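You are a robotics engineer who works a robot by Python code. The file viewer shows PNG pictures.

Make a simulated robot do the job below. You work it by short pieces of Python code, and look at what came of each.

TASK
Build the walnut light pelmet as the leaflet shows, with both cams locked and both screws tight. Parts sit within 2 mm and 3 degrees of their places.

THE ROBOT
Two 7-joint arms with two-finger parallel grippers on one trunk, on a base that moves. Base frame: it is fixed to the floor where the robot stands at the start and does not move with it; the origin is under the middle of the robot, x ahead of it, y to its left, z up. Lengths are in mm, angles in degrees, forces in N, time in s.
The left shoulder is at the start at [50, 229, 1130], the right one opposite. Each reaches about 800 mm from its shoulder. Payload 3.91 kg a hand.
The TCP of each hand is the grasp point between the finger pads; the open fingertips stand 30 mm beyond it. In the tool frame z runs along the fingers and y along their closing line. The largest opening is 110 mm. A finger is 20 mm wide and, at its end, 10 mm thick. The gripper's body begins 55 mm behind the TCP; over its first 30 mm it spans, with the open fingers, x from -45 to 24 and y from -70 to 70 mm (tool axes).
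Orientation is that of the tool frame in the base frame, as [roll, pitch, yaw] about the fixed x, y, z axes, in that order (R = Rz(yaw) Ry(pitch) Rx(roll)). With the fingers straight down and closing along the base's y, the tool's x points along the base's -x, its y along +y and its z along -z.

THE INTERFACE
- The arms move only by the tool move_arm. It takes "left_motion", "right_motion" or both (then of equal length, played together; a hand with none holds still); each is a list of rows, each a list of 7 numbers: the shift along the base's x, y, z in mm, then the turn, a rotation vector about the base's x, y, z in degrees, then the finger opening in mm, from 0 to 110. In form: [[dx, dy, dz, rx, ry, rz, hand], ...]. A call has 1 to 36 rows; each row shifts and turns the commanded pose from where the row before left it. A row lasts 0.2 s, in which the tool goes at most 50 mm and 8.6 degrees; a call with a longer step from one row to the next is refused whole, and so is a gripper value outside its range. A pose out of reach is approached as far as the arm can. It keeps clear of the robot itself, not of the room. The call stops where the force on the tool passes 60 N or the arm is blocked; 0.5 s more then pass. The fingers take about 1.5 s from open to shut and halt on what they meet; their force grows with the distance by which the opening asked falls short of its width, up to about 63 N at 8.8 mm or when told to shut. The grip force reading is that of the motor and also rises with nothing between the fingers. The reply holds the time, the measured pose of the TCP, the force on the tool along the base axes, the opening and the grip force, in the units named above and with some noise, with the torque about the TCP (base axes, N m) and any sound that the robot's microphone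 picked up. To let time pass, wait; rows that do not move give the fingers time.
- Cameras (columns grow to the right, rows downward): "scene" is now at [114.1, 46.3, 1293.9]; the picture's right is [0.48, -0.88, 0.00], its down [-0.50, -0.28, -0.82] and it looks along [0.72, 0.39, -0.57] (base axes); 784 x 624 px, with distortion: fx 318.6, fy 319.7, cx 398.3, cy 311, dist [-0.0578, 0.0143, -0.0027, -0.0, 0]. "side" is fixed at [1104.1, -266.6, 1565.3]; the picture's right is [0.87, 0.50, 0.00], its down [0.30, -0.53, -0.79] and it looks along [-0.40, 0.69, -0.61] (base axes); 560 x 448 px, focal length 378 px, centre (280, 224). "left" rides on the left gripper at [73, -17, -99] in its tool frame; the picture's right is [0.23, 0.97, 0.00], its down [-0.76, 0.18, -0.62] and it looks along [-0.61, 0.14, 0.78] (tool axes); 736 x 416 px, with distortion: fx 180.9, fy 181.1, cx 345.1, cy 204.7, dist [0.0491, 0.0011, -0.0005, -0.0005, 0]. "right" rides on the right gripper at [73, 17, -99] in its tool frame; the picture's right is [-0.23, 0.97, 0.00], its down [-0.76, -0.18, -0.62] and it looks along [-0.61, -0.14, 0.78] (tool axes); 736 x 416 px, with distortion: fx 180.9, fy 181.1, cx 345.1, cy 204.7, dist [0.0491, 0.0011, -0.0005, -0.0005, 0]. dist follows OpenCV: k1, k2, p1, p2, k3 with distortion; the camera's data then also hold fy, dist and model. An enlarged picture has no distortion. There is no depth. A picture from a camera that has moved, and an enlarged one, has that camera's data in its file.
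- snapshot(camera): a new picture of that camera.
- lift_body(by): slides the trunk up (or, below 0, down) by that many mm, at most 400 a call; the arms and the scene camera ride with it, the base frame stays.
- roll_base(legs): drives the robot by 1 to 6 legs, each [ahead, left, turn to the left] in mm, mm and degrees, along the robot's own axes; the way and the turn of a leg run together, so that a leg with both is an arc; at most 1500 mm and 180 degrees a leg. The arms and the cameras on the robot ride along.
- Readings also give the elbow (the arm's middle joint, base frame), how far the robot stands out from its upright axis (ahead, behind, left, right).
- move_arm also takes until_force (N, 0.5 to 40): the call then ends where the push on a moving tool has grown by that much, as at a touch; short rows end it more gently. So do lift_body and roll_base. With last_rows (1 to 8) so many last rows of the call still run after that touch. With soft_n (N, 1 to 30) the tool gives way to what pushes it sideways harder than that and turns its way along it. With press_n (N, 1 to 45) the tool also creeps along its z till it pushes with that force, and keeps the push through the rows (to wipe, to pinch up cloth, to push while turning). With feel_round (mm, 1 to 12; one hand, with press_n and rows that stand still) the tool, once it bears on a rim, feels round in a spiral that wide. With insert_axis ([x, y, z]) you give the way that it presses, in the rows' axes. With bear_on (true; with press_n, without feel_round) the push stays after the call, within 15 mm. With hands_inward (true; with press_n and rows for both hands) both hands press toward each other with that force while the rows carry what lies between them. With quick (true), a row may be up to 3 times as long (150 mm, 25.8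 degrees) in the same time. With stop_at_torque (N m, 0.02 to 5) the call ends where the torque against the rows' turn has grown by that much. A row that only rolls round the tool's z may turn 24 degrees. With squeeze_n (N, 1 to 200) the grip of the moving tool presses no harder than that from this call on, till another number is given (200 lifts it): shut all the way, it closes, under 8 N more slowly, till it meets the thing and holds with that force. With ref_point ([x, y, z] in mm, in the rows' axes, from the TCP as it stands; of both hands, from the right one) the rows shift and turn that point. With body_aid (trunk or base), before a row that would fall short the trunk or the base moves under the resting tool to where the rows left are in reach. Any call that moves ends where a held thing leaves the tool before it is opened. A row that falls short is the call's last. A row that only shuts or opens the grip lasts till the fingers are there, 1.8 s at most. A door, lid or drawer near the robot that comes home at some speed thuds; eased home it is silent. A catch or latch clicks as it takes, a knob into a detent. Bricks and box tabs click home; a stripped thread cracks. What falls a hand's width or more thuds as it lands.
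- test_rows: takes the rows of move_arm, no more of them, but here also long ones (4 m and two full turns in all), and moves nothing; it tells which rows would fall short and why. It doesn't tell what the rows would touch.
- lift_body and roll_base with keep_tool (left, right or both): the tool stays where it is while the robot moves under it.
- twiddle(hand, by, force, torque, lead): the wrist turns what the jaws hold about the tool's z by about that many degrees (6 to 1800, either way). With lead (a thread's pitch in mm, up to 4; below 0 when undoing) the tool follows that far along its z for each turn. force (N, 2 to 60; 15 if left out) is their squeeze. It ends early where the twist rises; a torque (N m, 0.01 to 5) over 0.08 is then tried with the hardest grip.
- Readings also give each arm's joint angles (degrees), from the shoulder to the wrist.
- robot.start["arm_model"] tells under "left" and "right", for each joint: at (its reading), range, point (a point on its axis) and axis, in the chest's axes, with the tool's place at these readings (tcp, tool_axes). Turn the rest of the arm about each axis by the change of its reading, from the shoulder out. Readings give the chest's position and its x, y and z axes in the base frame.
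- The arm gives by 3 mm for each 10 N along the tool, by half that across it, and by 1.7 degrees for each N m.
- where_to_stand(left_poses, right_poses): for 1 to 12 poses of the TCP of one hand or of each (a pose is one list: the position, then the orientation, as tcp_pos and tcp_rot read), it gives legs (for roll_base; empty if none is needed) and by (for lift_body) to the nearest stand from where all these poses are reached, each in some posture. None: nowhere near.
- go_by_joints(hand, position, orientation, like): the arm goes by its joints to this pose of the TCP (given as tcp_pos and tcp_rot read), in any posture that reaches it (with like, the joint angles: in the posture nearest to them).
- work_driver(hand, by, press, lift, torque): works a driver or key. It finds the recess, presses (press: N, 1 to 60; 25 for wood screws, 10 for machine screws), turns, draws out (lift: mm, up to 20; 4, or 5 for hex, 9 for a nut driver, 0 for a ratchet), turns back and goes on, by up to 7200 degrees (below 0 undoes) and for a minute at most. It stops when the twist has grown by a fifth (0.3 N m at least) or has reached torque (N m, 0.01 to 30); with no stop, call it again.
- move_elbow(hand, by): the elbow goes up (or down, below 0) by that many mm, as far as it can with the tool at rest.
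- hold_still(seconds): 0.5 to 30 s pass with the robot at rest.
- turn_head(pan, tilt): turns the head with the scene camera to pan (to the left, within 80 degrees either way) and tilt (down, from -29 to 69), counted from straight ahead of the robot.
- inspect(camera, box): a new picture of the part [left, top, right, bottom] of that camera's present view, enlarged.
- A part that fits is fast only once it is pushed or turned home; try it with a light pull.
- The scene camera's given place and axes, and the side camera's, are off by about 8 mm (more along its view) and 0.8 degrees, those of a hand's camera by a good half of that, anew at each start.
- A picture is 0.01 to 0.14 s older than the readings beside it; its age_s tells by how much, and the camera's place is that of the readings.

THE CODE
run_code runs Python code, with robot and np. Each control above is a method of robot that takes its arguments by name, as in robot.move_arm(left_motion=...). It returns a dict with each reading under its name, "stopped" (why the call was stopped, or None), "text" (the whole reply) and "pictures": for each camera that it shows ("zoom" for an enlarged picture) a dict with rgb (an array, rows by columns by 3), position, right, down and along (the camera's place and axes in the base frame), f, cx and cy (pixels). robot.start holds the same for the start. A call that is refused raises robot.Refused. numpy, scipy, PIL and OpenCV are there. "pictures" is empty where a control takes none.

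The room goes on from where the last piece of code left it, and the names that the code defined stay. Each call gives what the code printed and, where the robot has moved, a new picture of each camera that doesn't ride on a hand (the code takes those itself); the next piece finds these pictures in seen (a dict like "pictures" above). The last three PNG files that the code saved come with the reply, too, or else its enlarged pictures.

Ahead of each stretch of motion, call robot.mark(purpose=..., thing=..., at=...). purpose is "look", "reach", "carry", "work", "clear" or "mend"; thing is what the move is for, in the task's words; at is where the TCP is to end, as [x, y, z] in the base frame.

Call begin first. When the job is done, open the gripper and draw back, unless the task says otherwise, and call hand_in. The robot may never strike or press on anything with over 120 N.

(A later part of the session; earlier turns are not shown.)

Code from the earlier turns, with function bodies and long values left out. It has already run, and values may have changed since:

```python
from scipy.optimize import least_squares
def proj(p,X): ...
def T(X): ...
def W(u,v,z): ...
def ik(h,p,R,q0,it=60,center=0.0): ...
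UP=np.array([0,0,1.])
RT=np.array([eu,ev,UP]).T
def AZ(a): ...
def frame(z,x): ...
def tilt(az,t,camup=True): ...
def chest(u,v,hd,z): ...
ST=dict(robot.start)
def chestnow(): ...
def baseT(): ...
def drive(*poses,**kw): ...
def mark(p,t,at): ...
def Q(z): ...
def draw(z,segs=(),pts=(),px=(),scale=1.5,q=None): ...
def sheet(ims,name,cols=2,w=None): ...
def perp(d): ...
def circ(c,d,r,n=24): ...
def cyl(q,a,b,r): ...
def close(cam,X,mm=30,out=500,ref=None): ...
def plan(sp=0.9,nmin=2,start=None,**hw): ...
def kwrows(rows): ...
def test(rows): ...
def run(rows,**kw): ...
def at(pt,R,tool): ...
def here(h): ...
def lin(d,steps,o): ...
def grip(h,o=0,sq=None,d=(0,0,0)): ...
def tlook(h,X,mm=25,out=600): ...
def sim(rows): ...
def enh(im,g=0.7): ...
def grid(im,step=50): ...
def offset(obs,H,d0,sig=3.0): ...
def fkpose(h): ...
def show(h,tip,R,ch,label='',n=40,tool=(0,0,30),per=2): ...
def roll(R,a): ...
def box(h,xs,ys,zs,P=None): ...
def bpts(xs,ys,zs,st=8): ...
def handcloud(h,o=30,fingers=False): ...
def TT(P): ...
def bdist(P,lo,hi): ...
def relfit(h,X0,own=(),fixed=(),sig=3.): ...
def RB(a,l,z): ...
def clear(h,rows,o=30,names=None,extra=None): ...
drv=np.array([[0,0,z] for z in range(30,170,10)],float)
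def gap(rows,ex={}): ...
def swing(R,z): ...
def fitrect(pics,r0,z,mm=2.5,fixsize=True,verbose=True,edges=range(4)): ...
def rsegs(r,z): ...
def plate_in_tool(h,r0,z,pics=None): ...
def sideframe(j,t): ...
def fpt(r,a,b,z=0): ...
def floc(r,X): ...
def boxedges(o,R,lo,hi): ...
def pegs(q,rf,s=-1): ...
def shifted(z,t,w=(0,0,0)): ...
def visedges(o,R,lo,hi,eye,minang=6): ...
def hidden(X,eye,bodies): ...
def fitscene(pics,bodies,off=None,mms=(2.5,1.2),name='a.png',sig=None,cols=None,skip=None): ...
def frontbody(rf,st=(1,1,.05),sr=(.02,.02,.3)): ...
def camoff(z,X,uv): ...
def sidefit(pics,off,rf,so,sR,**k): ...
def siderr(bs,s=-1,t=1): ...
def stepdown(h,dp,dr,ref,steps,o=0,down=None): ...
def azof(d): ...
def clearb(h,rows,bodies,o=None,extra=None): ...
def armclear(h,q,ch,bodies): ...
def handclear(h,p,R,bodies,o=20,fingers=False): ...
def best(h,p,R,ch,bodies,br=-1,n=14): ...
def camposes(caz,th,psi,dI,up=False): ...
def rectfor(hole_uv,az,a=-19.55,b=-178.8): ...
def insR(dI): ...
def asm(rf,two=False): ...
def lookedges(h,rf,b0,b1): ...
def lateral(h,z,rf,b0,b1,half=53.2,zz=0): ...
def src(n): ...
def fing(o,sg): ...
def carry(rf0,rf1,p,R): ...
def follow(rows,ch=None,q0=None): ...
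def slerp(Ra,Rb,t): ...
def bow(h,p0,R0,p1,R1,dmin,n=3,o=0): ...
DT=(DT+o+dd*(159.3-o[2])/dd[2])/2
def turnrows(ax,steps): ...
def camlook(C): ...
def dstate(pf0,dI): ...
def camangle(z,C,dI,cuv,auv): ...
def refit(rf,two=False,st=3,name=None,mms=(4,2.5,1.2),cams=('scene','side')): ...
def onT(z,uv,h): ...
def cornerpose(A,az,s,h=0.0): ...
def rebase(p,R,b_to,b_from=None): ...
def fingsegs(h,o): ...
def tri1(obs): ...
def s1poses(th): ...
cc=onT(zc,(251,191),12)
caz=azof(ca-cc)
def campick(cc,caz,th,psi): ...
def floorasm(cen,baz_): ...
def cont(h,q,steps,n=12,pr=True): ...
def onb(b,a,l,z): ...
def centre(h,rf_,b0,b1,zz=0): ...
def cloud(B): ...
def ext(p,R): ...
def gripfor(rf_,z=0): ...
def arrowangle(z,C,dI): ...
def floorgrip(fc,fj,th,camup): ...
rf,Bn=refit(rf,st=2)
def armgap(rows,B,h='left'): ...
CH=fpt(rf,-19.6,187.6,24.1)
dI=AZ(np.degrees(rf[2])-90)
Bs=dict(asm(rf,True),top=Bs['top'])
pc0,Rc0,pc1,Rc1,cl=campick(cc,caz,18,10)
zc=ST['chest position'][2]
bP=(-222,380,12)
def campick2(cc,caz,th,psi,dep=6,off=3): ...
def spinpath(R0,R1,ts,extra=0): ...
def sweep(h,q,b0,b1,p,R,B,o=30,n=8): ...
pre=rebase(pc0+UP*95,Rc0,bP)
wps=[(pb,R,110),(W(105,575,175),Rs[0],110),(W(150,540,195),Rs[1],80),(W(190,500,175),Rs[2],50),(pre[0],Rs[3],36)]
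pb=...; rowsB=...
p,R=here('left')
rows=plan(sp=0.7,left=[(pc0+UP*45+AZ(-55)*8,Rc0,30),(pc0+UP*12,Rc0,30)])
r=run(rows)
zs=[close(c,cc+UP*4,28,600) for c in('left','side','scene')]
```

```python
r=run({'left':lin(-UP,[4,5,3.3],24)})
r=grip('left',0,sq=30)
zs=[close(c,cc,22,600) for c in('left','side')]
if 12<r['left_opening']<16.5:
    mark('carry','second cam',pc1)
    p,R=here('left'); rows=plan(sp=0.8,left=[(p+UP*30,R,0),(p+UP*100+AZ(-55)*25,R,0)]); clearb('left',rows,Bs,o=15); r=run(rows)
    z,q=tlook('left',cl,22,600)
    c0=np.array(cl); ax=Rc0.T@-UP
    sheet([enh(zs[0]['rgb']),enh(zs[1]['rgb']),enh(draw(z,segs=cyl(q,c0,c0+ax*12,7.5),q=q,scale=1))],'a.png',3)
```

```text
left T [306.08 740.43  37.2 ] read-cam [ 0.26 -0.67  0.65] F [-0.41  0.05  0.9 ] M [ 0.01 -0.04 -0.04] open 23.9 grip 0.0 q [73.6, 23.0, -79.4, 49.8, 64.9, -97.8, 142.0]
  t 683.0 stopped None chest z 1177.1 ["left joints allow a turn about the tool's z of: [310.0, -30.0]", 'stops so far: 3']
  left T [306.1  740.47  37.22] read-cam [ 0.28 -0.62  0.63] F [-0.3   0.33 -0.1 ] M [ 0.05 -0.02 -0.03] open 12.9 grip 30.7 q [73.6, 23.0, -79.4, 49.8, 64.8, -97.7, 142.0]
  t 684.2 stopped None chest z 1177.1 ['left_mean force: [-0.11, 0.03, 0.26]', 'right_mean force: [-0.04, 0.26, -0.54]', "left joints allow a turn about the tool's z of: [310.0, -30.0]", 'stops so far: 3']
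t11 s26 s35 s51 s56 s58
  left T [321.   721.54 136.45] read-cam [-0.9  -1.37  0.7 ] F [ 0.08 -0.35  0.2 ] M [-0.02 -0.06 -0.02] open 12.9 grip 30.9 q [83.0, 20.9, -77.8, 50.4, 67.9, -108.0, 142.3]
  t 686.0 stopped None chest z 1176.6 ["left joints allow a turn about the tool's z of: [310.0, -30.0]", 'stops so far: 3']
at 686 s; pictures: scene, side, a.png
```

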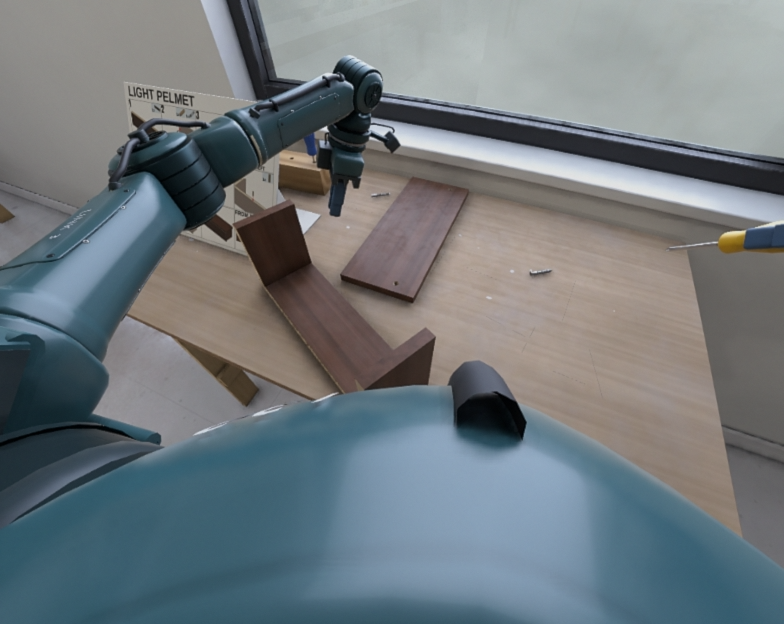

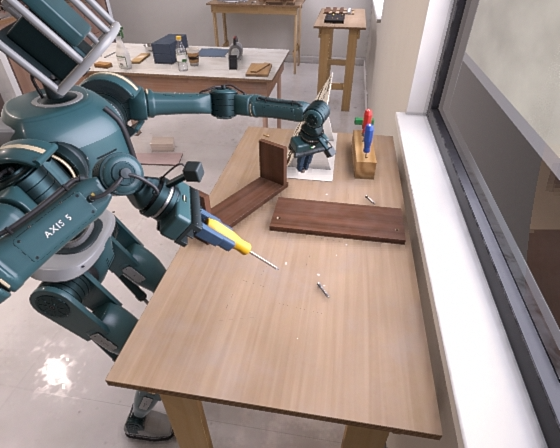

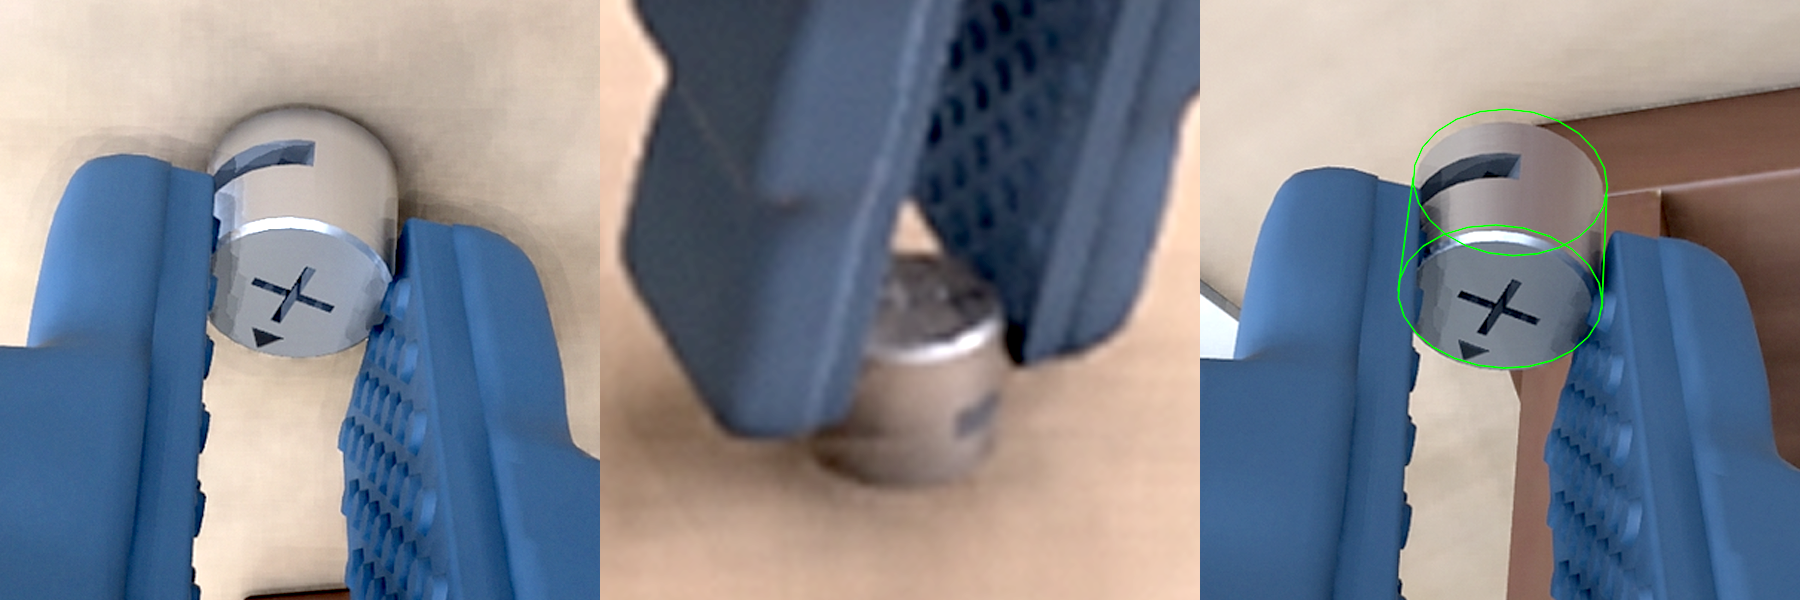

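```python
cl=np.array(cl)+[0,0,-0.8]
pc1=at(CH-dI*6,Rc1,cl)
Rl0=frame(dI,UP)
def lockpose(C,dI,ro): R=roll(frame(dI,UP),ro); return at(C,R,DT),R
for ro in range(-180,181,20):
    P_,R_=lockpose(CH+dI*2,dI,ro); print(ro,round(handclear('right',P_,R_,Bs,27,True)),end=' | ')
print()
azA=np.degrees(rf[2])
for b in [(-450,120,18),(-430,170,14),(-420,200,12),(-400,200,10),(-420,240,8),(-400,160,20),(-430,330,2)]:
    ch=chest(*b,zc); print(b)
    print('  ins ',best('left',pc1,Rc1,ch,Bs))
    Rg=frame(-UP,dI); pg=fpt(rf,0,70,30-14); print('  grip',best('left',pg,Rg,ch,Bs),round(handclear('left',pg,Rg,{k:Bs[k] for k in('side','side2')},110,True)))
    print('  lock-',best('right',*lockpose(CH,dI,0),ch,Bs,br=-1)); print('  lock+',best('right',*lockpose(CH,dI,0),ch,Bs,br=1))
```

```text
-180 16 | -160 8 | -140 11 | -120 7 | -100 15 | -80 16 | -60 20 | -40 22 | -20 16 | 0 19 | 20 9 | 40 12 | 60 8 | 80 16 | 100 -11 | 120 -14 | 140 6 | 160 30 | 180 16 | 
(-450, 120, 18)
  ins  m25 arm75 [28, 4, -46, 83, -49, -90, -90] el[-324, 411, 69]
  grip None 4
  lock- m47 arm77 [30, 24, -72, 97, -67, -22, -76] el[-156, -142, 86]
  lock+ m34 arm77 [15, 17, -53, 97, 129, 8, 74] el[-221, -128, 49]
(-430, 170, 14)
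  ins  m7 arm75 [92, -1, -140, 89, 49, -100, -19] el[-131, 460, 331]
  grip m30 arm68 [90, 27, -116, 53, 107, -69, -110] el[-192, 596, 325] 4
  lock- m40 arm77 [13, 23, -55, 103, -56, -7, -100] el[-225, -126, 55]
  lock+ m40 arm77 [15, 25, -58, 103, 117, 9, 89] el[-215, -129, 60]
(-420, 200, 12)
  ins  m18 arm75 [19, -1, -44, 90, -61, -97, -93] el[-305, 438, 46]
  grip m30 arm63 [72, 34, -79, 64, 76, -84, -101] el[-201, 642, 257] 4
  lock- m37 arm77 [10, 26, -54, 106, -57, -5, -99] el[-236, -121, 57]
  lock+ m6 arm77 [8, 24, -50, 106, 158, 3, 44] el[-249, -115, 51]
(-400, 200, 10)
  ins  m11 arm75 [19, 6, -49, 97, -57, -104, -91] el[-282, 468, 46]
  grip m22 arm59 [60, 39, -61, 74, 66, -92, -100] el[-201, 651, 219] 4
  lock- m36 arm77 [-3, 14, -39, 108, 71, -13, 118] el[-303, -79, 31]
  lock+ m29 arm76 [60, 28, -117, 108, 113, 50, 126] el[-52, -104, 188]
(-420, 240, 8)
  ins  m6 arm75 [25, 3, -54, 90, -53, -109, -86] el[-263, 493, 59]
  grip m31 arm71 [72, 39, -81, 73, 77, -84, -92] el[-187, 685, 260] 4
  lock- m36 arm77 [11, 30, -54, 107, -112, -1, -41] el[-255, -111, 67]
  lock+ m36 arm77 [9, 29, -52, 107, -44, 1, -111] el[-262, -107, 62]
(-400, 160, 20)
  ins  m17 arm75 [24, 4, -53, 91, -52, -97, -90] el[-304, 443, 57]
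  grip m24 arm46 [68, 23, -65, 53, 64, -90, -112] el[-211, 585, 232] 4
  lock- m34 arm77 [6, 26, -53, 109, -62, -13, -99] el[-195, -136, 52]
  lock+ m0 arm77 [-5, 16, -39, 109, -164, 6, -7] el[-258, -110, 34]
(-430, 330, 2)
  ins  m7 arm75 [17, -16, -39, 80, -76, -101, -89] el[-286, 467, 57]
  grip m21 arm76 [60, 36, -63, 81, 65, -93, -82] el[-163, 737, 214] 4
  lock- m36 arm77 [54, 45, -105, 107, -100, -31, -27] el[-182, -98, 194]
  lock+ m33 arm77 [15, 40, -56, 107, -7, 11, -139] el[-289, -83, 101]
at 686 s; pictures: none, as the robot has not moved
```

```python
bI=(-425,180,14); p,R=here('left')
pre=rebase(pc1-dI*85+UP*150,Rc1,bI); print(T(pre[0]),spinpath(R,pre[1],[(0,0)])[1])
a0=spinpath(R,pre[1],[(0,0)])[1]
Rs,a=spinpath(R,pre[1],[(0.15,0.3),(0.5,0.65),(1,1)],360 if a0<0 else 0); print(a)
wps=[(p*0.67+pre[0]*0.33+UP*15,Rs[0],0),(p*0.33+pre[0]*0.67+UP*12,Rs[1],0),(pre[0],Rs[2],0)]
rows=plan(sp=0.98,left=wps); print(len(rows['left'])); clearb('left',rows,Bs,o=15); armgap(rows,Bs); follow(rows); gap(rows,{'right':drv})
t=robot.test_rows(**kwrows(rows))['text'] if len(rows['left'])<=36 else None; print(t)
c,Rc=chestnow(); q=np.array(ST['left_joint angles'])
for P_,R_ in sim(rows)['left']: q,e=ik('left',Rc.T@(P_-c),Rc.T@R_,q)
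sweep('left',q,baseT(),bI,*pre,Bs,15,10)
q1=cont('left',q,[((*bI,zc),pc1-dI*85+UP*150,Rc1),((*bI,zc),pc1-dI*40,Rc1),((*bI,zc),pc1,Rc1)])
```

```text
[212.24 523.62 195.13] -131.68482422280985
228.31517577719015
33
s57 s57 s57 s59 s61 s63 s67 s70 s74 s79 s84 s89 s94 s100 s106 s112 s113 s113 s116 s120 s119 s110 s103 s97 s90 s81 s72 s61 s52 s45 s41 s39 s39
arm [112, 113, 115, 117, 120, 122, 125, 128, 130, 133, 136, 140, 143, 146, 149, 152, 156, 160, 166, 163, 156, 148, 141, 133, 125, 117, 109, 101, 93, 86, 81, 78, 77]
   left [  83.   21.  -78.   50.   68. -108.  141.] 0.0 el [ 64. 749. 305.]
   left [  86.   23.  -82.   67.   70. -111.  110.] 0.0 el [ 60. 760. 316.]
   left [  89.   22.  -88.   79.   70. -114.   76.] 0.0 el [ 64. 753. 334.]
   left [  95.   18.  -97.   90.   67. -115.   44.] 0.0 el [ 72. 734. 358.]
   left [ 103.    7. -112.   96.   69. -115.   13.] 0.0 el [ 84. 681. 401.]
   left [ 110.   -4. -123.  104.   67. -115.  -17.] 0.0 el [ 84. 619. 432.]
   left [ 111.   -5. -124.  105.   67. -114.  -20.] 0.0 el [ 83. 614. 435.]
gap [429, 417, 401, 386, 375, 365, 353, 344, 337, 334, 333, 322, 306, 292, 279, 269, 261, 253, 241, 226, 212, 201, 193, 188, 184, 175, 166, 161, 158, 158, 160, 162, 162]
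every row is in reach
sweep arm,hand [(76, 40), (83, 29), (96, 20), (112, 22), (130, 22), (147, 14), (165, 16), (182, 38), (200, 64), (220, 90)]
   [  92.   -8. -139.   90.   55. -104.  -14.] e0.0 el [-122.  433.  331.]
   [  93.   -4. -142.   89.   52. -100.  -16.] e0.0 el [-124.  454.  338.]
at 686 s; pictures: scene, side
```

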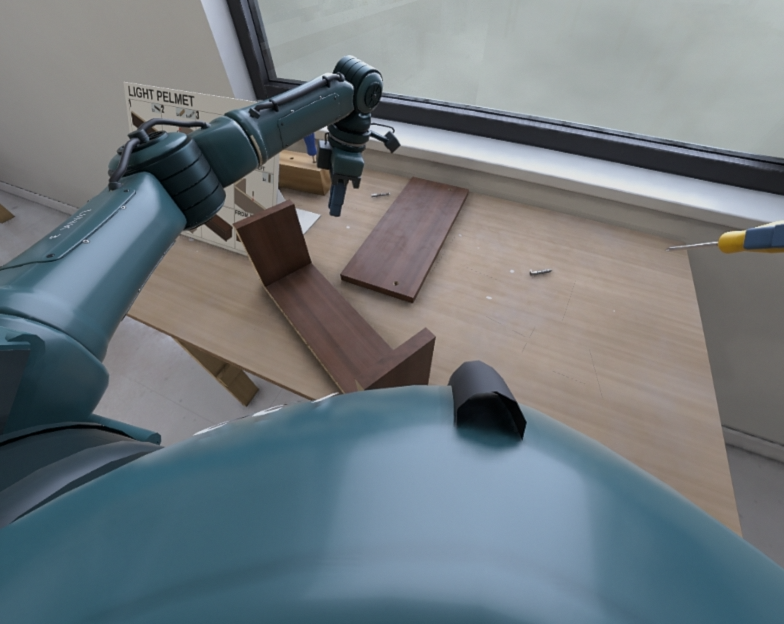

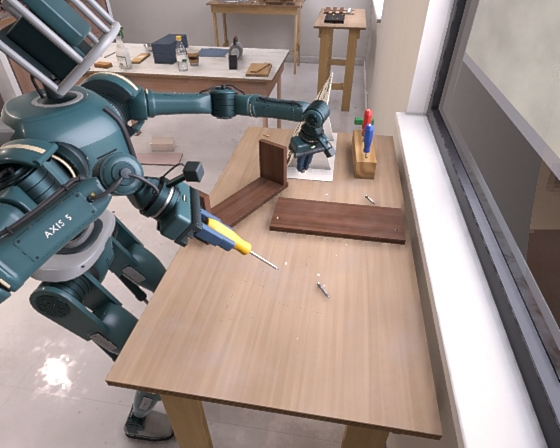

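```python
def endq(rows,h='left',ch=None,q=None):
    c,Rc=ch or chestnow(); q=np.array(ST[h+'_joint angles'] if q is None else q)
    for P_,R_ in sim(rows)[h]: q,e=ik(h,Rc.T@(P_-c),Rc.T@R_,q)
    return q
for bI in [(-425,180,14),(-440,140,18)]:
  for az_,tl in[(10,55),(30,60)]:
    pI=W(20,410,225); RI=tilt(az_,tl); pre=rebase(pI,RI,bI)
    a0=spinpath(R,pre[1],[(0,0)])[1]
    Rs,a=spinpath(R,pre[1],[(0.4,0.3),(0.75,0.65),(1,1)],360 if a0<0 else 0)
    wps=[(p*0.67+pre[0]*0.33+UP*15,Rs[0],0),(p*0.33+pre[0]*0.67+UP*12,Rs[1],0),(pre[0],Rs[2],0)]
    rows=plan(sp=0.98,left=wps); q=endq(rows); print(bI,az_,tl,T(pre[0]),a,len(rows['left']),np.round(q))
    sweep('left',q,baseT(),bI,*pre,Bs,15,8)
    q1=cont('left',q,[((*bI,zc),pI,RI),((*bI,zc),pc1-dI*70+UP*50,slerp(RI,Rc1,0.6)),((*bI,zc),pc1-dI*30,Rc1),((*bI,zc),pc1,Rc1)])
```

```text
(-425, 180, 14) 10 55 [238.21 573.18 225.  ] 291.3432281503919 41 [ 116.   38. -118.  129.   40.  -71.  -78.]
sweep arm,hand [(151, 121), (138, 94), (132, 70), (132, 62), (138, 57), (152, 42), (172, 40), (197, 53)]
   [  89.    9. -121.  111.   30. -110.  -40.] e0.0 el [-141.  522.  320.]
   [  80.    4. -123.   90.   33. -115.  -28.] e0.0 el [-138.  492.  270.]
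   [  81.    7. -124.   89.   32. -111.  -29.] e0.0 el [-142.  508.  277.]
(-425, 180, 14) 30 60 [238.21 573.18 225.  ] 269.3784285562532 38 [ 120.   22. -123.  124.   47.  -87.  -55.]
sweep arm,hand [(122, 105), (118, 84), (119, 65), (127, 55), (141, 55), (161, 44), (184, 42), (210, 53)]
   [  96.    1. -128.  106.   45. -108.  -27.] e0.0 el [-128.  477.  354.]
   [  86.   -1. -132.   90.   44. -110.  -21.] e0.0 el [-128.  469.  303.]
   [  88.    2. -133.   89.   42. -106.  -22.] e0.0 el [-130.  485.  309.]
(-440, 140, 18) 10 55 [271.36 578.04 225.  ] 295.6690858693256 41 [ 114.   39. -117.  122.   40.  -63.  -85.]
sweep arm,hand [(165, 142), (146, 111), (135, 82), (132, 63), (135, 62), (147, 45), (169, 40), (198, 53)]
   [  88.   13. -120.  109.   24. -103.  -47.] e0.0 el [-189.  518.  315.]
   [  77.    7. -119.   86.   24. -110.  -36.] e0.0 el [-183.  483.  258.]
   [  78.    9. -120.   85.   23. -106.  -38.] e0.0 el [-187.  496.  264.]
(-440, 140, 18) 30 60 [271.36 578.04 225.  ] 273.4703108172655 39 [ 119.   24. -124.  119.   44.  -79.  -61.]
sweep arm,hand [(130, 125), (120, 97), (118, 76), (122, 57), (136, 55), (157, 47), (183, 42), (213, 53)]
   [  96.    3. -129.  104.   39. -103.  -33.] e0.0 el [-169.  471.  354.]
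   [  86.    1. -131.   86.   38. -104.  -27.] e0.0 el [-166.  457.  301.]
   [  87.    3. -132.   85.   37. -100.  -28.] e0.0 el [-170.  470.  305.]
at 686 s; pictures: none, as the robot has not moved
```

```python
bI=(-415,155,18)
pI=W(5,390,232); RI=tilt(42,55); pre=rebase(pI,RI,bI)
a0=spinpath(R,pre[1],[(0,0)])[1]
Rs,a=spinpath(R,pre[1],[(0.35,0.33),(0.7,0.66),(1,1)],360 if a0<0 else 0)
wps=[(p*0.67+pre[0]*0.33+UP*15,Rs[0],0),(p*0.33+pre[0]*0.67+UP*12,Rs[1],0),(pre[0],Rs[2],0)]
rows=plan(sp=0.98,left=wps); q=endq(rows); print(T(pre[0]),a,len(rows['left']),np.round(q))
clearb('left',rows,Bs,o=15); armgap(rows,Bs); follow(rows); gap(rows,{'right':drv}); t=test(rows)
sweep('left',q,baseT(),bI,*pre,Bs,15,10)
q1=cont('left',q,[((*bI,zc),pI,RI),((*bI,zc),pc1-dI*70+UP*50,slerp(RI,Rc1,0.6)),((*bI,zc),pc1-dI*30,Rc1),((*bI,zc),pc1,Rc1)])
ch=chest(*bI,zc); print('  grip',best('left',pg,Rg,ch,Bs)); print('  lock',best('right',*lockpose(CH,dI,0),ch,Bs,br=0))
```

```text
[226.8  549.07 232.  ] 262.38588118090087 37 [ 115.   18. -113.  120.   58.  -96.  -55.]
s57 s57 s56 s56 s57 s58 s60 s62 s65 s68 s71 s75 s79 s83 s86 s90 s94 s98 s104 s109 s115 s122 s128 s135 s139 s132 s127 s123 s121 s118 s115 s111 s108 s108 s108 s107 s107
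arm [112, 113, 115, 117, 119, 122, 125, 128, 131, 134, 138, 142, 145, 149, 153, 157, 161, 165, 170, 174, 178, 183, 182, 178, 173, 169, 165, 160, 156, 152, 148, 145, 143, 141, 140, 140, 139]
   left [  83.   21.  -78.   50.   68. -108.  141.] 0.0 el [ 64. 749. 305.]
   left [  86.   26.  -83.   73.   67. -107.  105.] 0.0 el [ 51. 776. 321.]
   left [  92.   29.  -89.   90.   66. -104.   64.] 0.0 el [ 42. 788. 346.]
   left [  99.   28.  -97.  103.   62. -102.   24.] 0.0 el [ 41. 785. 377.]
   left [ 107.   24. -106.  112.   60. -100.  -17.] 0.0 el [ 47. 762. 416.]
   left [ 115.   18. -113.  119.   58.  -96.  -54.] 0.0 el [ 46. 735. 457.]
   left [ 115.   18. -113.  120.   58.  -96.  -55.] 0.0 el [ 46. 734. 458.]
gap [429, 418, 403, 390, 381, 374, 364, 358, 355, 355, 357, 346, 338, 330, 325, 320, 317, 310, 298, 287, 278, 271, 267, 264, 262, 262, 259, 250, 241, 233, 229, 227, 228, 231, 235, 238, 239]
test(37 rows): every row is in reach
sweep arm,hand [(139, 108), (139, 90), (142, 75), (149, 69), (159, 69), (171, 56), (184, 47), (198, 47), (214, 58), (234, 77)]
   [  95.    1. -126.  105.   46. -107.  -29.] e0.0 el [-140.  474.  352.]
   [  87.   -1. -132.   91.   41. -108.  -22.] e0.0 el [-139.  464.  305.]
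   [  88.    2. -134.   90.   40. -104.  -24.] e0.0 el [-142.  479.  311.]
  grip m33 arm54 [77, 26, -85, 49, 81, -82, -112] el[-207, 585, 270]
  lock m38 arm77 [12, 25, -57, 106, -62, -13, -94] el[-194, -136, 56]
at 686 s; pictures: scene, side
```

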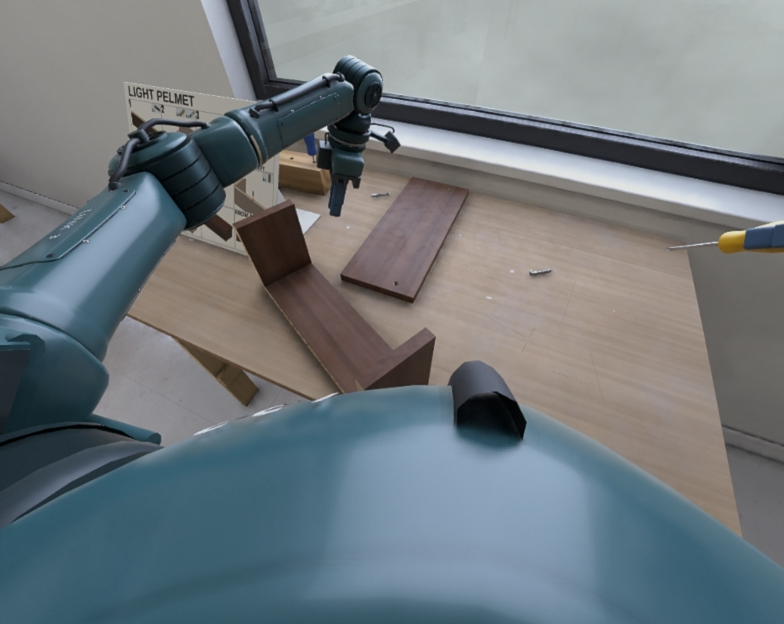

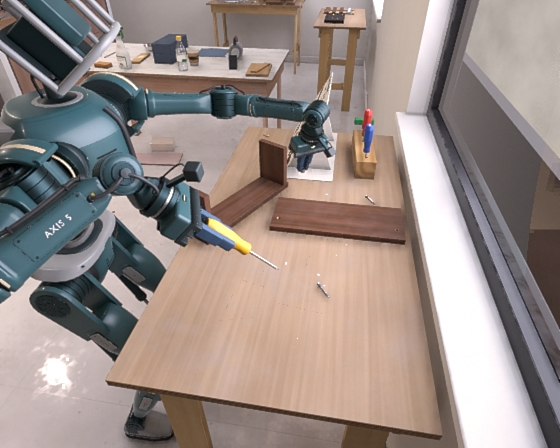

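```python
RI=swing(Rc1,tilt(42,55)[:,2]); pre=rebase(pI,RI,bI); a0=spinpath(R,pre[1],[(0,0)])[1]
Rs,a=spinpath(R,pre[1],[(0.35,0.33),(0.7,0.66),(1,1)],360 if a0<0 else 0)
wps=[(p*0.67+pre[0]*0.33+UP*15,Rs[0],0),(p*0.33+pre[0]*0.67+UP*12,Rs[1],0),(pre[0],Rs[2],0)]
rows=plan(sp=0.98,left=wps); print(a,len(rows['left'])); clearb('left',rows,Bs,o=15)
mark('carry','second cam',pc1)
r=run(rows)
sweep('left',ST['left_joint angles'],baseT(),bI,*here('left'),Bs,15,10)
if not r['stopped'] and r['left_opening']>12:
    r=drive(bI)
    p,R=here('left'); rows=plan(sp=0.85,left=[(pc1-dI*62+UP*55,slerp(R,Rc1,0.65),0),(pc1-dI*35+UP*6,Rc1,0),(pc1-dI*14,Rc1,0)])
    clearb('left',rows,Bs,o=15); armgap(rows,Bs); follow(rows); print(robot.test_rows(**kwrows(rows))['text'])
```

```text
244.23035833973864 35
s57 s57 s57 s57 s58 s59 s61 s63 s66 s69 s73 s77 s82 s87 s90 s94 s99 s104 s109 s115 s121 s128 s135 s140 s132 s125 s119 s115 s112 s111 s108 s104 s102 s101 s101
  left T [225.22 548.71 233.15] read-cam [-0.2 -1.8  0.2] F [0.31 0.52 0.  ] M [-0.01  0.03  0.01] open 12.9 grip 30.0 q [114.2, 18.5, -112.2, 119.8, 57.3, -97.6, -37.1]
  t 693.3 stopped None chest z 1177.8 ["left joints allow a turn about the tool's z of: [150.0, -220.0]", 'stops so far: 3']
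sweep arm,hand [(138, 102), (138, 84), (141, 69), (149, 65), (159, 66), (171, 52), (182, 44), (196, 46), (213, 59), (232, 79)]
drive [[-240. -168.    8.]] -> [-412.3   150.81   17.93] None
s75 s64 s56 s58 s58 s47 t30 f14 f9
arm [229, 215, 193, 173, 153, 125, 92, 81, 78]
   left [ 114.   18. -113.  119.   56.  -98.  -36.] 0.0 el [-196.  546.  451.]
   left [ 111.   15. -115.  118.   54. -100.  -33.] 0.0 el [-185.  536.  440.]
   left [ 107.   11. -119.  115.   51. -102.  -29.] 0.0 el [-167.  517.  419.]
   left [ 103.    6. -123.  111.   49. -104.  -25.] 0.0 el [-153.  497.  394.]
   left [  98.    2. -127.  106.   47. -106.  -22.] 0.0 el [-142.  479.  367.]
   left [  93.   -1. -131.   99.   45. -107.  -21.] 0.0 el [-136.  465.  341.]
   left [  89.   -2. -134.   93.   44. -107.  -20.] 0.0 el [-135.  457.  320.]
   left [  89.   -1. -135.   91.   43. -105.  -21.] 0.0 el [-136.  462.  317.]
   left [  89.   -1. -135.   91.   43. -104.  -21.] 0.0 el [-137.  464.  317.]
   left [  89.   -1. -135.   91.   43. -104.  -21.] 0.0 el [-137.  464.  317.]
every row is in reach
at 696 s; pictures: scene, side
```

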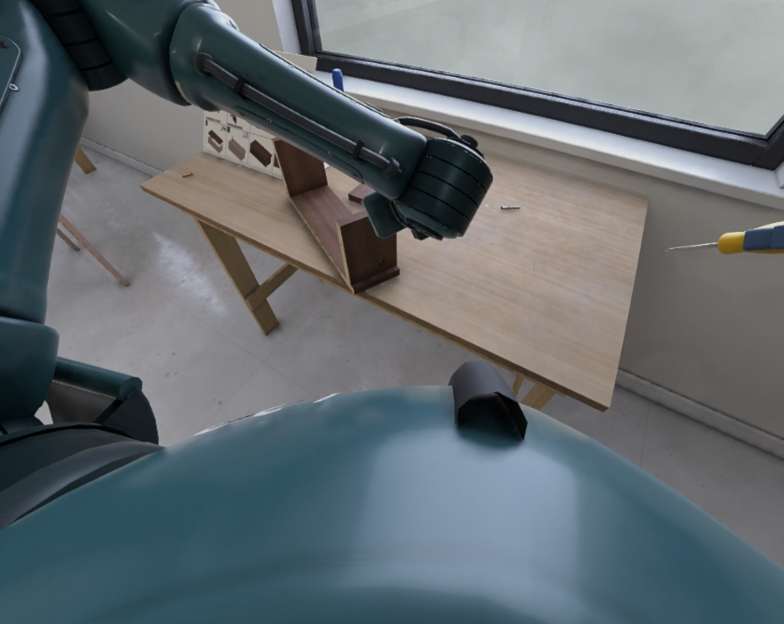

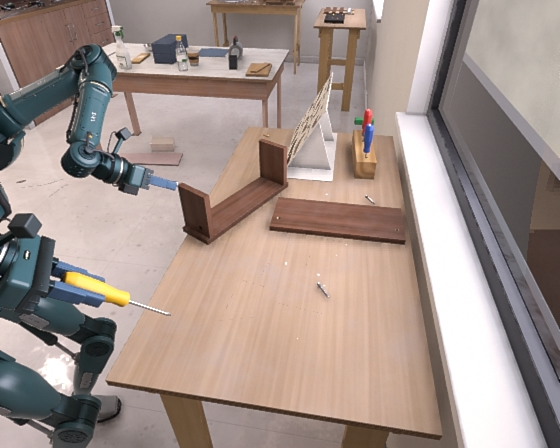

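```python
r=run(rows)
p,R=here('left'); cp=p+R@cl; axc=R@(Rc0.T@-UP); print(T(cp),RT.T@axc,RT.T@dI)
zs=[close(c,CH-dI*8,24,640) for c in('left','side','scene')]
sheet([enh(draw(z,segs=circ(CH,dI,7.6)+cyl(Q(z),cp,cp+axc*12,7.5),scale=1)) for z in zs],'a.png',3)
sheet([enh(z['rgb']) for z in zs],'b.png',3)
```

```text
left T [ 30.3  420.78  45.94] read-cam [-1.48 -2.29 -1.18] F [0.  0.  0.3] M [-0.02 -0.   -0.02] open 12.9 grip 30.3 q [88.9, -0.8, -135.0, 91.0, 42.6, -104.7, -21.2]
  t 698.0 stopped None chest z 1176.3 ["left joints allow a turn about the tool's z of: [160.0, -210.0]", 'stops so far: 3']
[ 42.46 442.47  42.41] [ 0.47  0.88 -0.  ] [0.47 0.88 0.  ]
at 698 s; pictures: scene, side, a.png, b.png
```

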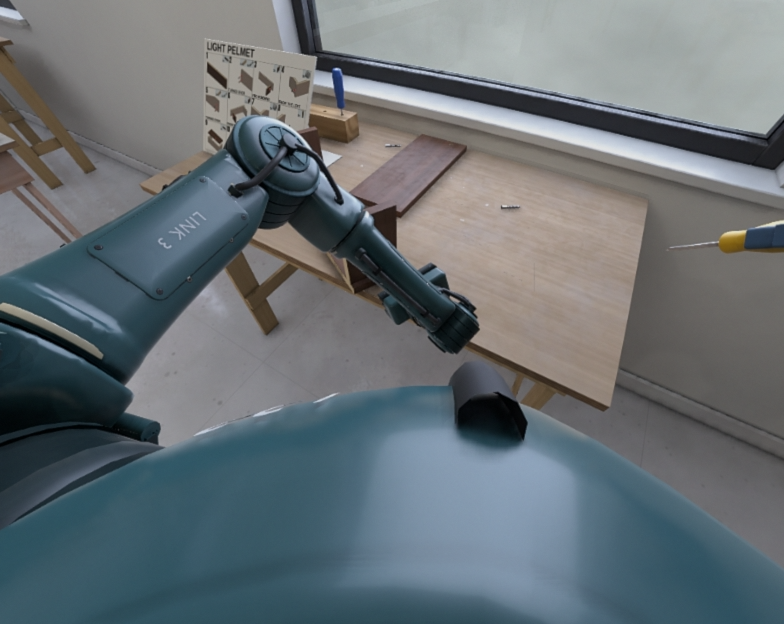

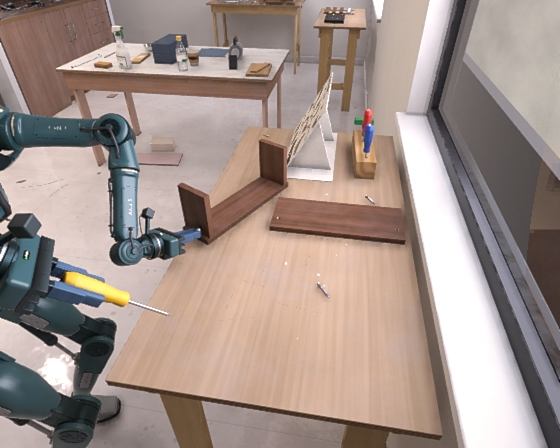

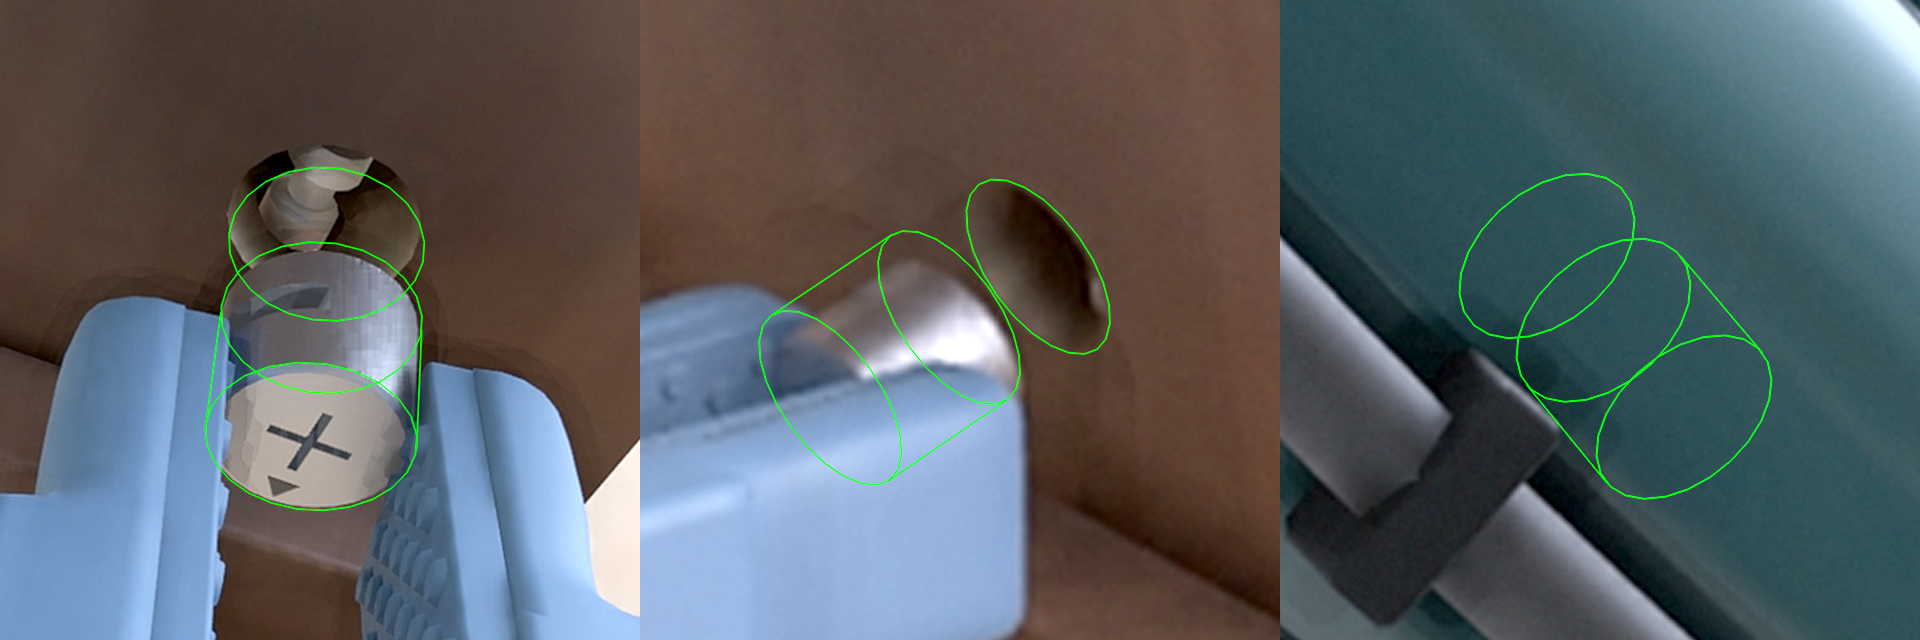

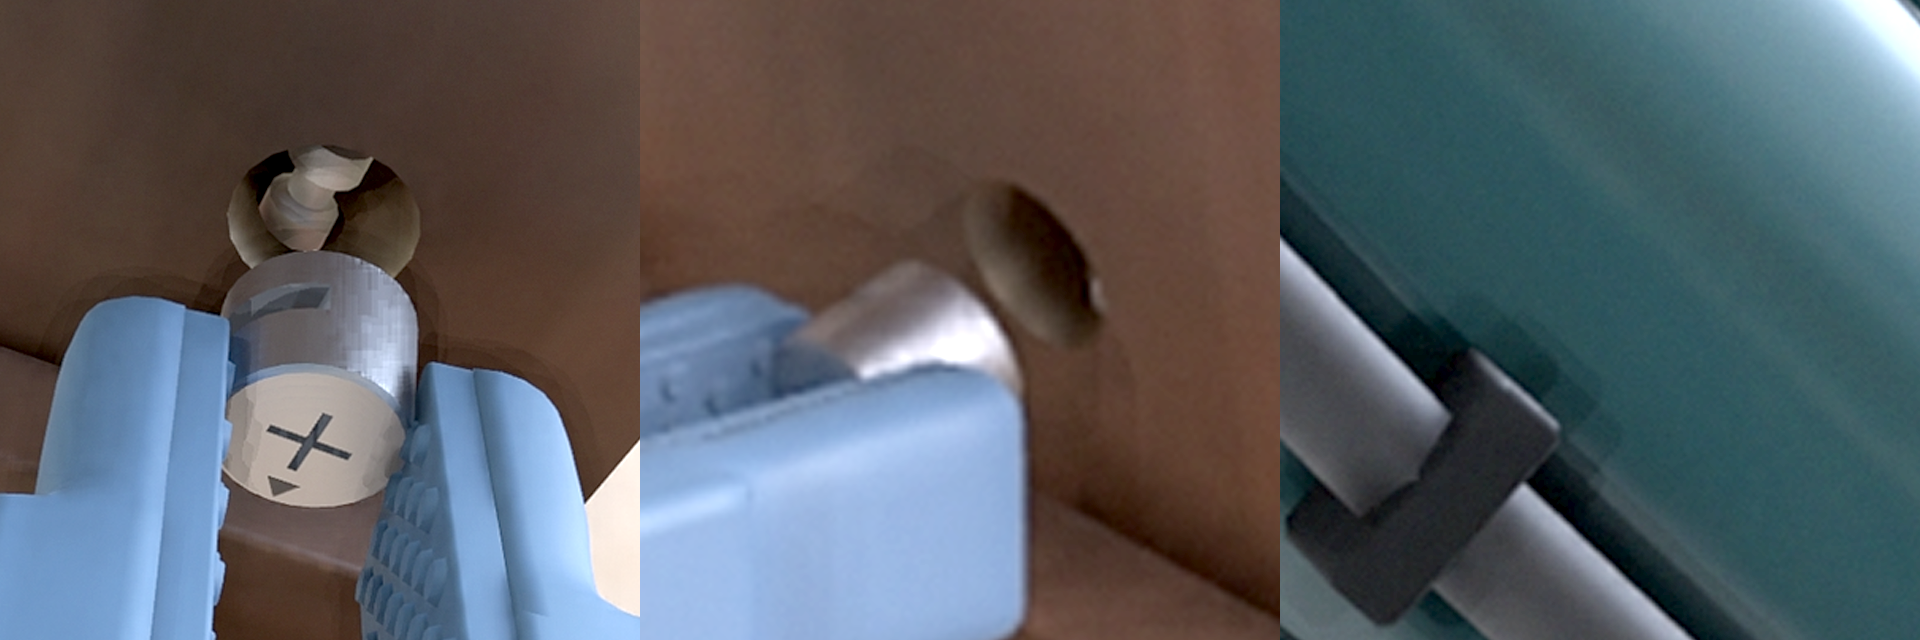

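```python
def circres(q,c,n,r,pts):
    a,b=perp(n); t=np.linspace(0,2*np.pi,240); uv=proj(q,c+r*(np.outer(np.cos(t),a)+np.outer(np.sin(t),b)))
    out=[]
    cen=uv.mean(0)
    for P_ in np.array(pts,float):
        d=np.linalg.norm(uv-P_,axis=1); i=d.argmin(); tg=uv[(i+1)%239]-uv[i-1]; nn=np.array([tg[1],-tg[0]]); nn/=np.linalg.norm(nn)
        if nn@(uv[i]-cen)<0: nn=-nn
        out.append((P_-uv[i])@nn)
    return np.array(out)*np.linalg.norm(c-q['position'])/q['f']
def relcirc(obs,H,nH,rH,C0,nC,rC,sig=2.0):
    qs=[Q(z) for z,_,_ in obs]
    def f(x):
        o=[]
        for k,(z,hp,cp_) in enumerate(obs):
            q=qs[k]; s=q['right']*x[3+2*k]+q['down']*x[4+2*k]
            o+=[circres(q,H+s,nH,rH,hp)/0.15,circres(q,C0+x[:3]+s,nC,rC,cp_)/0.15]
        return np.concatenate(o+[x[:3]/sig,x[3:]/3])
    s=least_squares(f,np.zeros(3+2*len(obs)),diff_step=None,x_scale=1.0); cov=np.linalg.inv(s.jac.T@s.jac)
    print('rms',np.sqrt((s.fun**2).mean())*0.15,'shifts',s.x[3:],'sd',np.sqrt(np.diag(RT.T@cov[:3,:3]@RT))); return H-(C0+s.x[:3])
sx=lambda P_,o:[(a-o,b) for a,b in P_]
obs=[(zs[0],[(228,210),(245,176),(290,149),(325,144),(372,157),(408,187),(420,220),(413,255),(232,240),(247,268)],[(222,312),(235,285),(265,260),(315,250),(360,259),(400,283),(416,320)]),
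     (zs[1],sx([(965,215),(975,188),(998,179),(1040,199),(1080,248),(1104,305),(1098,338),(1078,349),(1040,332),(990,278)],640),sx([(908,260),(940,270),(975,298),(1005,338),(1021,378)],640))]
E=np.array([dI,np.cross(UP,dI),UP])
for rC in(7.2,7.4):
    d=relcirc(obs,CH,dI,7.5,cp+axc*12,axc,rC); print(rC,E@d,'prior',E@(CH-cp-axc*12))
print(camangle(zs[0],cp,dI,(309,442),(276,497)))
```

```text
rms 0.12335541019867284 shifts [-0.2  -1.74 -0.2  -0.21] sd [0.1  0.13 0.15]
7.2 [9.48 0.79 1.2 ] prior [ 8.87 -0.14 -0.71]
rms 0.11743457867584123 shifts [-0.2  -1.73 -0.2  -0.22] sd [0.1  0.13 0.15]
7.4 [9.59 0.85 1.33] prior [ 8.87 -0.14 -0.71]
(np.float64(359.2233942725317), np.float64(6.500097938701539))
at 698 s; pictures: none, as the robot has not moved
```

```python
r=run(stepdown('left',d,np.zeros(3),cp,[1.5,1.5,2,2,1.5,1.5,1.5,1.5,1.5,1.2],down=dI),until_force=2.5)
p,R=here('left'); print('moved',E@(p+R@cl-cp))
zs=[close(c,CH-dI*4,24,640) for c in('left','side')]
sheet([enh(draw(z,segs=circ(CH,dI,7.6),scale=1)) for z in zs],'a.png',2)
```

```text
left T [ 35.51 432.64  46.11] read-cam [-0.6  -1.17 -0.06] F [ 0.71  1.55 -0.9 ] M [ 0.02 -0.02  0.  ] open 12.8 grip 30.5 q [89.4, 0.5, -135.5, 90.7, 41.8, -103.2, -21.9]
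  t 700.4 stopped stopped in row 10 (left hand): the force on the tool changed by as much as was asked; the commanded pose now lies on the row's line, as far along as the tool got chest z 1176.2 ["left joints allow a turn about the tool's z of: [150.0, -260.0]", 'stops so far: 3', "stopped in row 10 (left hand): the force on the tool changed by as much as was asked; the commanded pose now lies on the row's line, as far along as the tool got"]
moved [12.92  0.96  0.17]
at 700 s; pictures: scene, side, a.png
```

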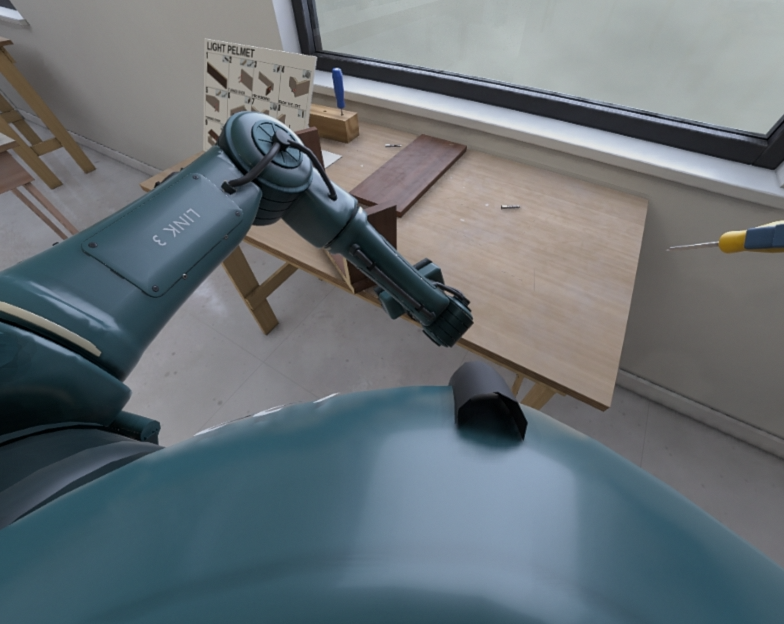

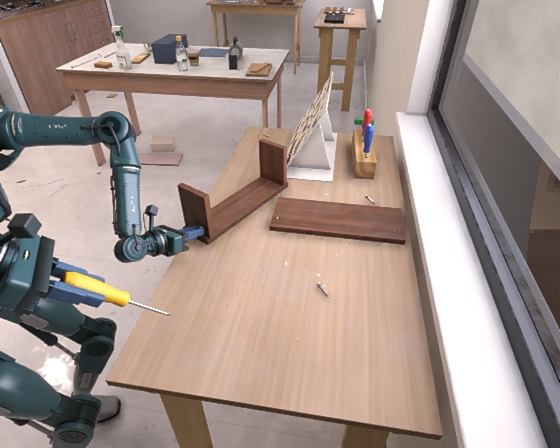

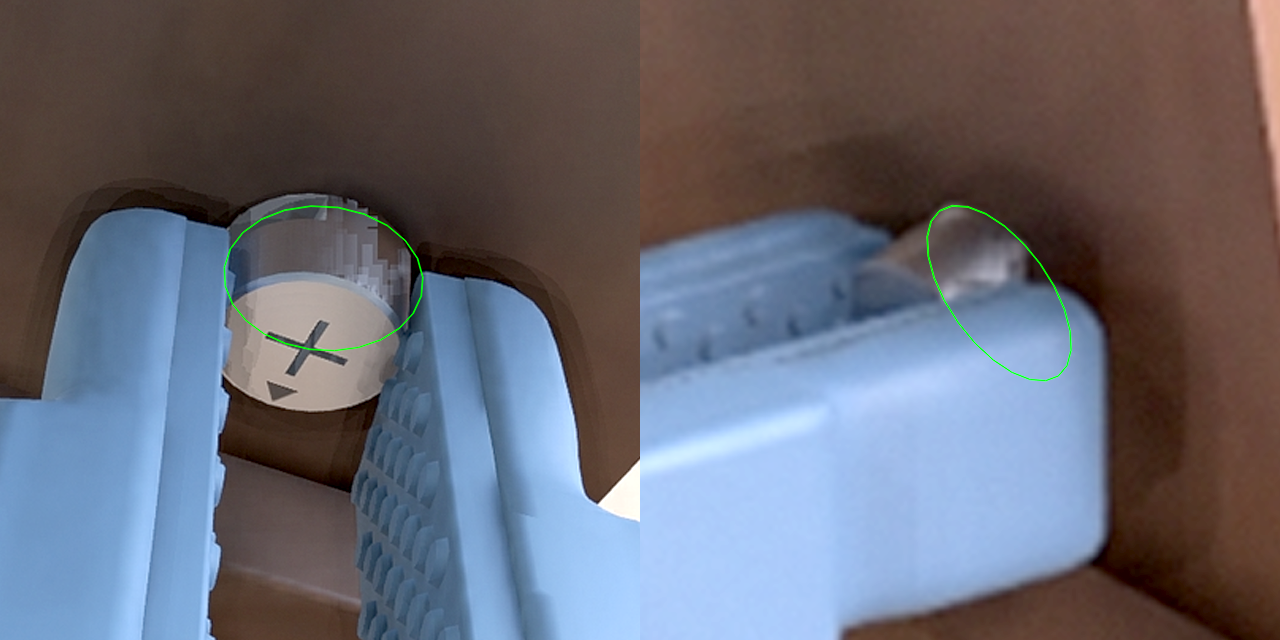

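```python
mark('work','second cam',here('left')[0]+dI*2)
r=grip('left',22)
r=run({'left':np.array([np.r_[-dI*5,0,0,0,22],np.r_[-dI*5.5-UP*1.5,0,0,0,22]])})
zs=[close(c,CH-dI*4,24,640) for c in('left','side')]
sheet([enh(draw(z,segs=circ(CH-dI*8,dI,7.5),scale=1)) for z in zs],'a.png',2)
```

```text
left T [ 35.69 431.62  45.86] read-cam [ 0.04 -1.64 -0.61] F [0.42 0.8  0.  ] M [-0.02  0.02  0.02] open 22.0 grip 0.1 q [89.4, 0.4, -135.4, 90.5, 41.9, -103.2, -22.0]
  t 701.1 stopped None chest z 1176.2 ['left_mean force: [-0.91, 0.85, 0.41]', 'right_mean force: [0.1, -0.09, -0.88]', "left joints allow a turn about the tool's z of: [150.0, -260.0]", 'stops so far: 3']
  left T [ 30.01 421.31  44.9 ] read-cam [-0.08 -0.78 -0.84] F [-0.11  0.26  0.3 ] M [ 0.02 -0.01  0.01] open 22.0 grip 0.0 q [88.7, -0.7, -134.9, 90.8, 42.3, -104.7, -21.4]
  t 701.9 stopped None chest z 1176.3 ["left joints allow a turn about the tool's z of: [150.0, -210.0]", 'stops so far: 3']
at 702 s; pictures: scene, side, a.png
```

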